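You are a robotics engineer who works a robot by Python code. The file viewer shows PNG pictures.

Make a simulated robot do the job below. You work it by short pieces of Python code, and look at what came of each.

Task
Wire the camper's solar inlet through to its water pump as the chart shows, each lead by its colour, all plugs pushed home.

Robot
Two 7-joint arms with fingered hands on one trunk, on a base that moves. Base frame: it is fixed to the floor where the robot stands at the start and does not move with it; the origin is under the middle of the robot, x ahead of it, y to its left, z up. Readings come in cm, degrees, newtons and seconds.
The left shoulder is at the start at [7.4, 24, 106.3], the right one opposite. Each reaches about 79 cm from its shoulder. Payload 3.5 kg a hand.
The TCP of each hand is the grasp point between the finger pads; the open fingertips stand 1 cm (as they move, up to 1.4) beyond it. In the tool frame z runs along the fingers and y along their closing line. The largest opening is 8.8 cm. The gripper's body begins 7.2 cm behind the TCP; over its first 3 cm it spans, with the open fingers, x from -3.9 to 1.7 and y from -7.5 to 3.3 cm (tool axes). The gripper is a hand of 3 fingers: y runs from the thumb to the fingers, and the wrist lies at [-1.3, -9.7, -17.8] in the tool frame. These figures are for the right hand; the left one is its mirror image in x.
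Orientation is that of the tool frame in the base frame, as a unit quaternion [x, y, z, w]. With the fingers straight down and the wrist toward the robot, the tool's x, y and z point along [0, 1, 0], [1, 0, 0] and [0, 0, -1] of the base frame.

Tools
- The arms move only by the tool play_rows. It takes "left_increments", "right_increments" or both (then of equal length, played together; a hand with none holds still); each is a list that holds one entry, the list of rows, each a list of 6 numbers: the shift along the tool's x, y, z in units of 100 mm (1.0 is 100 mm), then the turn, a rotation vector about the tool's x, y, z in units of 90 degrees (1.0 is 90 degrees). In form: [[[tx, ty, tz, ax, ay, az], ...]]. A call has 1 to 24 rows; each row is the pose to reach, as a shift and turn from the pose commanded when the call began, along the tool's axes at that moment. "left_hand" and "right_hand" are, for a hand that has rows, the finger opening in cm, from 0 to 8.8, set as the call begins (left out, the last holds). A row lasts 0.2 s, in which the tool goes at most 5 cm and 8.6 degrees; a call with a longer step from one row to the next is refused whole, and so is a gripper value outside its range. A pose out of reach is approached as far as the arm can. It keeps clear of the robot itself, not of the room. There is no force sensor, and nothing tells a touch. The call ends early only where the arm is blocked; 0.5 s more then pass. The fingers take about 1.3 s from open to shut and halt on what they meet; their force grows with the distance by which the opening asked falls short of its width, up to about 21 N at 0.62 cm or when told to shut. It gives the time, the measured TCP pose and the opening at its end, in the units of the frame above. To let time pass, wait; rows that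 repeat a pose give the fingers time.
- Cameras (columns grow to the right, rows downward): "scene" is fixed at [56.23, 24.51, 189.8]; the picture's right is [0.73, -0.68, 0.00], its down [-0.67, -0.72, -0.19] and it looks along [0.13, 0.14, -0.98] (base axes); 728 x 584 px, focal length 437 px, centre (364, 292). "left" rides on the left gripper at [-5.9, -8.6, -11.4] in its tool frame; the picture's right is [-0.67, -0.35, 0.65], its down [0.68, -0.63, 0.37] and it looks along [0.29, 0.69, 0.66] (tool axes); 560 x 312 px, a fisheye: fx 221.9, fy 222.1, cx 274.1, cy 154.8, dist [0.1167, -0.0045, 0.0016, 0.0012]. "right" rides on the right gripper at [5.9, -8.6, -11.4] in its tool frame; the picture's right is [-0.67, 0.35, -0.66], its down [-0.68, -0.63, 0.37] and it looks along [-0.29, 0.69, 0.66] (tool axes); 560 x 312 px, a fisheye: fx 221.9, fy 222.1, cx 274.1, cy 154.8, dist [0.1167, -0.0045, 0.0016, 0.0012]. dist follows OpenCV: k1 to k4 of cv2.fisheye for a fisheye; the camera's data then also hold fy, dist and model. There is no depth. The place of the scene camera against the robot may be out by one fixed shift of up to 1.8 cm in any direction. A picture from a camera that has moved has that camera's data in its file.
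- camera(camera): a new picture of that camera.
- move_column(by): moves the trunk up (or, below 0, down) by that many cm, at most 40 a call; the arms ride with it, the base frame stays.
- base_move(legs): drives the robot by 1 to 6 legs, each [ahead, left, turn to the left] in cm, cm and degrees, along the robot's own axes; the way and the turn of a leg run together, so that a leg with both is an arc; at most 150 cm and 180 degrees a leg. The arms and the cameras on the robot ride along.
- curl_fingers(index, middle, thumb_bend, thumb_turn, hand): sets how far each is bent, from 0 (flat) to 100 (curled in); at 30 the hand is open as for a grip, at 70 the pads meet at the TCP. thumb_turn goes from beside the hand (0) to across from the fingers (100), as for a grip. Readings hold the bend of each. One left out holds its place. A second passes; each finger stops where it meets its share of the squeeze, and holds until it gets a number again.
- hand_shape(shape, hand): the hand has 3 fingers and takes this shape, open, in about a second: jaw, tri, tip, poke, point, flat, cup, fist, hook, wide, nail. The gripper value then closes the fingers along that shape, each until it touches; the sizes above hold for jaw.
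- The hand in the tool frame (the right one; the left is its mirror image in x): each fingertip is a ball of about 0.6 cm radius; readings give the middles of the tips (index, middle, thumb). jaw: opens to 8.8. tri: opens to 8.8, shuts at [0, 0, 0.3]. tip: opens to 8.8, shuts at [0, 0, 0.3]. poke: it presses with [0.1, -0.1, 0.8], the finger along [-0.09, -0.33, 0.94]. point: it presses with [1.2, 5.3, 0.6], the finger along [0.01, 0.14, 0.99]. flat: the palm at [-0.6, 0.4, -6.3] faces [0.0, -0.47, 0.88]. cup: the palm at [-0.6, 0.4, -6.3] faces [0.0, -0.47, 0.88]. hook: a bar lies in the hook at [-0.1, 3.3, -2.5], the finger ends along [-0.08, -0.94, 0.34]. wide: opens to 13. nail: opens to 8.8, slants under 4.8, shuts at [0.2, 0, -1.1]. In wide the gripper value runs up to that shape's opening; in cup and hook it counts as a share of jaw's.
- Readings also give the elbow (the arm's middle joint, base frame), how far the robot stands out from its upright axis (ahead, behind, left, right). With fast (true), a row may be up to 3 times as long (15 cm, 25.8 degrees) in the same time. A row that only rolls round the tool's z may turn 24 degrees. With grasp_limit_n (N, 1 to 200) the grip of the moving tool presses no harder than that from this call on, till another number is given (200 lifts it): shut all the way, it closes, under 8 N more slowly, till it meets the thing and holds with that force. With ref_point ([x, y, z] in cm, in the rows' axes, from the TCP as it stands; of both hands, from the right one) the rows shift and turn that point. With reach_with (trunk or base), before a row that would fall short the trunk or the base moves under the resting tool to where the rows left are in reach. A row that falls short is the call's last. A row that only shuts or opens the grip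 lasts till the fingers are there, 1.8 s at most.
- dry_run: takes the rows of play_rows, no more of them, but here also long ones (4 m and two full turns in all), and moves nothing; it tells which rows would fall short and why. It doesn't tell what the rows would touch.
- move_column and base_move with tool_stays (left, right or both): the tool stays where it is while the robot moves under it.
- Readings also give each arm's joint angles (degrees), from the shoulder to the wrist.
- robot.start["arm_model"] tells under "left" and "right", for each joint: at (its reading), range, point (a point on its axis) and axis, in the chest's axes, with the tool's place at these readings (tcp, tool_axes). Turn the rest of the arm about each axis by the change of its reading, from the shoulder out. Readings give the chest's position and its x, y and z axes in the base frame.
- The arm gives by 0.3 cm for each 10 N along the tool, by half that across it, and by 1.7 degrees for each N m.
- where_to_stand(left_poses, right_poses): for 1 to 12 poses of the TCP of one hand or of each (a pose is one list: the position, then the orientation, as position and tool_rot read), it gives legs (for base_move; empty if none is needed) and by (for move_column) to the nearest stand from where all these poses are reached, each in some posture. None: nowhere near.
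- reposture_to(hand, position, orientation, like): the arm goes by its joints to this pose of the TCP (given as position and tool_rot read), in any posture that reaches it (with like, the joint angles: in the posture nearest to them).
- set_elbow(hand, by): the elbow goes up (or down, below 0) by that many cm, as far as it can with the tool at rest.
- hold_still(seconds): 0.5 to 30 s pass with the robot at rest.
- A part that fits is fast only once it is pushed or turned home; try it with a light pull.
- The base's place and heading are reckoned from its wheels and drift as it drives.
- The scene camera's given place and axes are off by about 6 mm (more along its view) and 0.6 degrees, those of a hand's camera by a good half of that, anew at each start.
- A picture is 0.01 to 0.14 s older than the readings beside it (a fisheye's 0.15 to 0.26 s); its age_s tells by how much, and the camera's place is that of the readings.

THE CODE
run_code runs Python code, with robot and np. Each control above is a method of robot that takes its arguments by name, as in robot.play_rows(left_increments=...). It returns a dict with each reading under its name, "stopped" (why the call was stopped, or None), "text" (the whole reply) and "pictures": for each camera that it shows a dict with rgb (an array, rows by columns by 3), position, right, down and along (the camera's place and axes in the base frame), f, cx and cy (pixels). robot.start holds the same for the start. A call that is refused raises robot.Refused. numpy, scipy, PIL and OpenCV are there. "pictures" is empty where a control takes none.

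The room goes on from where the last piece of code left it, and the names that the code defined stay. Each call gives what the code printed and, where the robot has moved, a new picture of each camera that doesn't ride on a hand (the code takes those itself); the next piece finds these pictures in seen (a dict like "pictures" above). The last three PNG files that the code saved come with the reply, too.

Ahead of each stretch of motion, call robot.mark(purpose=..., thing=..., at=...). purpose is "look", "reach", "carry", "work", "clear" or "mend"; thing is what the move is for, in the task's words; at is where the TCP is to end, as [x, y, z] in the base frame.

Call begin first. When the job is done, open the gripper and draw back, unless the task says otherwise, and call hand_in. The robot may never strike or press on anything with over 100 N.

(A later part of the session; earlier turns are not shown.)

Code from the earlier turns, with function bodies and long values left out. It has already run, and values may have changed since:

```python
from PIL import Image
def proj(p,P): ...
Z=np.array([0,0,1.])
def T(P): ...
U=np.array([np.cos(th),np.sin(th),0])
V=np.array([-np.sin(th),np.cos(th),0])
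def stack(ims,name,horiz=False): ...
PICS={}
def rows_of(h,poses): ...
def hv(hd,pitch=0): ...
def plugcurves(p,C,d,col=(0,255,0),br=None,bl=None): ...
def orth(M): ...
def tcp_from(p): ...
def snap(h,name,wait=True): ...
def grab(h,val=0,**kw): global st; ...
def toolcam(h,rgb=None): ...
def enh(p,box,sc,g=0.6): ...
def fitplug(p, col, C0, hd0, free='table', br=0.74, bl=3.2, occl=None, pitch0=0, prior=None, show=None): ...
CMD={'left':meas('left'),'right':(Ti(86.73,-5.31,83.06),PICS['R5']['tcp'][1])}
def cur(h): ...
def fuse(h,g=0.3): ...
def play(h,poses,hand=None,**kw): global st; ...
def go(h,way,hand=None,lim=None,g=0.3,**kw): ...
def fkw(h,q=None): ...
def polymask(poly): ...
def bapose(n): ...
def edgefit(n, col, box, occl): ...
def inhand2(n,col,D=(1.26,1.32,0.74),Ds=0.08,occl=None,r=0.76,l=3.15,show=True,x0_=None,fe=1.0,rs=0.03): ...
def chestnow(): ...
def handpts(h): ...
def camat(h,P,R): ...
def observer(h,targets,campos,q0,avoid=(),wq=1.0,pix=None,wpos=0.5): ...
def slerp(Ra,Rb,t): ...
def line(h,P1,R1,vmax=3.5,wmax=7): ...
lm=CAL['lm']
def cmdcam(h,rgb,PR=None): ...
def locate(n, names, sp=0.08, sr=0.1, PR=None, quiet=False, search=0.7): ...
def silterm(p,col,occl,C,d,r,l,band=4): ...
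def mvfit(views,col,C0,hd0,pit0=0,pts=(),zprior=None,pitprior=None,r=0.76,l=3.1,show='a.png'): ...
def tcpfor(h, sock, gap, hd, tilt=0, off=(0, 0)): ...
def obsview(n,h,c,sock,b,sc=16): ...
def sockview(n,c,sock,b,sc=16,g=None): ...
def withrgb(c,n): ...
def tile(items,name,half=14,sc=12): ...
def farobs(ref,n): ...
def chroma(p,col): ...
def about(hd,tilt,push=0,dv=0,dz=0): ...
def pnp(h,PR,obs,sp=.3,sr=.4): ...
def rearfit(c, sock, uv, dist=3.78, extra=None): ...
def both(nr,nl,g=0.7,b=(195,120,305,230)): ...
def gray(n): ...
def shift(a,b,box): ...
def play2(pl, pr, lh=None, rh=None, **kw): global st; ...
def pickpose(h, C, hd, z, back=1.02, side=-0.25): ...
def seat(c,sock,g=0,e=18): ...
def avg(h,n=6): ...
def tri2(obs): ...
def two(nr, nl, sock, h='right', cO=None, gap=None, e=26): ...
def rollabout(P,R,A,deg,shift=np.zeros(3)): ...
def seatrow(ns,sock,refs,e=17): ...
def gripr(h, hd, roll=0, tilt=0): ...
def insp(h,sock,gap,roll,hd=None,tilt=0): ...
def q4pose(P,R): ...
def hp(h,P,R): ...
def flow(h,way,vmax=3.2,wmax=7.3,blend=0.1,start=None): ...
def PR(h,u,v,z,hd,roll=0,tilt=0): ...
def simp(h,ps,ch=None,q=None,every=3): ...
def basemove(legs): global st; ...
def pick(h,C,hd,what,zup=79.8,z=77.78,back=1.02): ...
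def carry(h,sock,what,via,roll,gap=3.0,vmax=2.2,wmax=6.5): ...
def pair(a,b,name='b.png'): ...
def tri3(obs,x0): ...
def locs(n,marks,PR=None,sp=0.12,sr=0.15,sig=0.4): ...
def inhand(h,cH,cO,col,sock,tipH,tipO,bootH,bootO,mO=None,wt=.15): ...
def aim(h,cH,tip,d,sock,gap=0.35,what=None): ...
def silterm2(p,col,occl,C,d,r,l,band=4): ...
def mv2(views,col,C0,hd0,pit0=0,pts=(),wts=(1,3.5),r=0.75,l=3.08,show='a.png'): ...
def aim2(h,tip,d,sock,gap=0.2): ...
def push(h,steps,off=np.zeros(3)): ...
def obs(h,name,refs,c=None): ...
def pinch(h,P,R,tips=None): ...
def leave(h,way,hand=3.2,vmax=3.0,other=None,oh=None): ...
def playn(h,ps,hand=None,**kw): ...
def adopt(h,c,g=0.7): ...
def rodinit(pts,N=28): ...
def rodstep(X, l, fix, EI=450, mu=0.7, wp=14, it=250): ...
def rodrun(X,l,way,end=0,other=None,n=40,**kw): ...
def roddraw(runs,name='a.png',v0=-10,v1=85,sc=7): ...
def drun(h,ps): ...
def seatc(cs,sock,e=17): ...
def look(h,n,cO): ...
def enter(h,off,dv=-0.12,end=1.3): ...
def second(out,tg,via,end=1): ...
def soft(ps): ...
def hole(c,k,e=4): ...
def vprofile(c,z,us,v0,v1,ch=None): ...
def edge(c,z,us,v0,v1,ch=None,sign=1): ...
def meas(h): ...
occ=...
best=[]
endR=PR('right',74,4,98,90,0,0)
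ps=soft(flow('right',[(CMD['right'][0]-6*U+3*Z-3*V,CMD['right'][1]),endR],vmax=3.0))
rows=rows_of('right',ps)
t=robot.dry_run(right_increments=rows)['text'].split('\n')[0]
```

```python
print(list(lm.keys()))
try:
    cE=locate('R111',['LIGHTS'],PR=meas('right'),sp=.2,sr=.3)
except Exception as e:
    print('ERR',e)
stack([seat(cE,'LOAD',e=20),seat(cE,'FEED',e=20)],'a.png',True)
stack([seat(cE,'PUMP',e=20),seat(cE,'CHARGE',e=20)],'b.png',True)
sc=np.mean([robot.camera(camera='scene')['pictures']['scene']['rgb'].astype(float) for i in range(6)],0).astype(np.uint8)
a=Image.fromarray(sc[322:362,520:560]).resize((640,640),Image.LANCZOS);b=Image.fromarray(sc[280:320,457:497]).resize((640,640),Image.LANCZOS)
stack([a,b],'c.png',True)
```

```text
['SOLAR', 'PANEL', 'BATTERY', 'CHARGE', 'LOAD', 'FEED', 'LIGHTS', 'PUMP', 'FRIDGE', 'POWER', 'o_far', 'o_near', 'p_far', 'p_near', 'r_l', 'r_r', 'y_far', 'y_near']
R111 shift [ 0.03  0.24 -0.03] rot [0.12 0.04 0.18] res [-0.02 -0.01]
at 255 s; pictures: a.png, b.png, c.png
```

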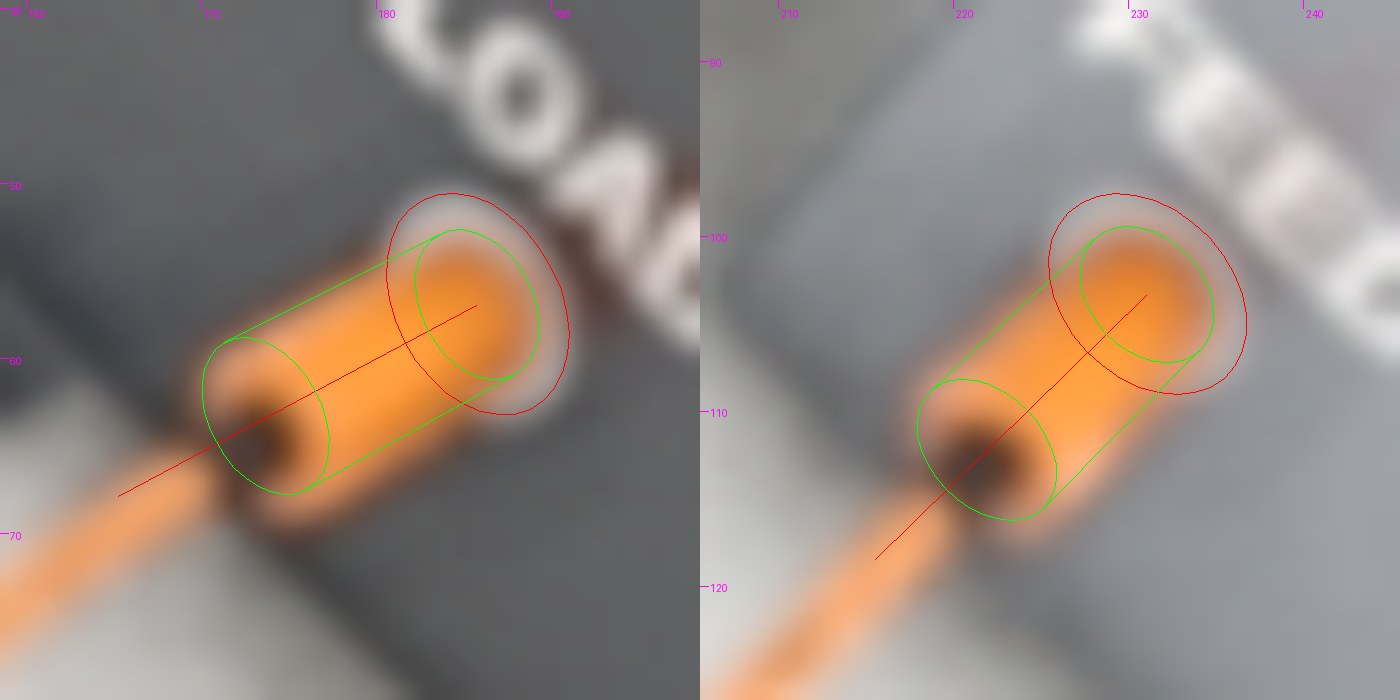

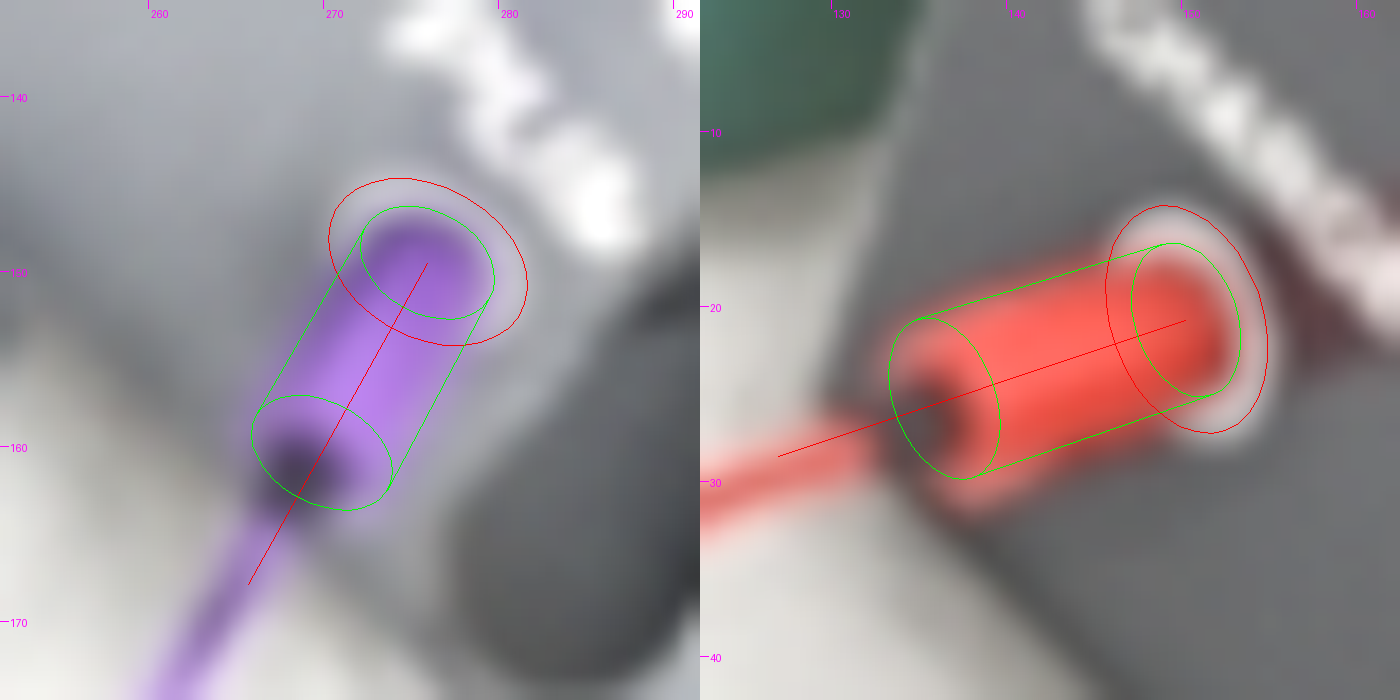

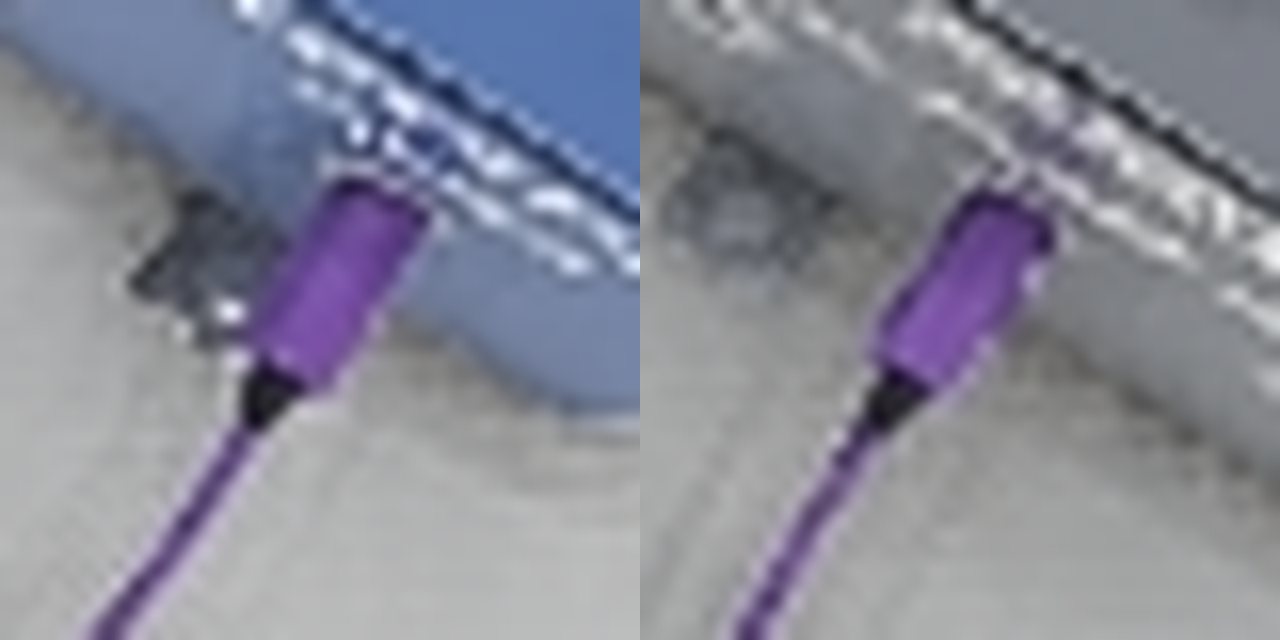

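Request:
hand_in()

```text
Handed in.
```

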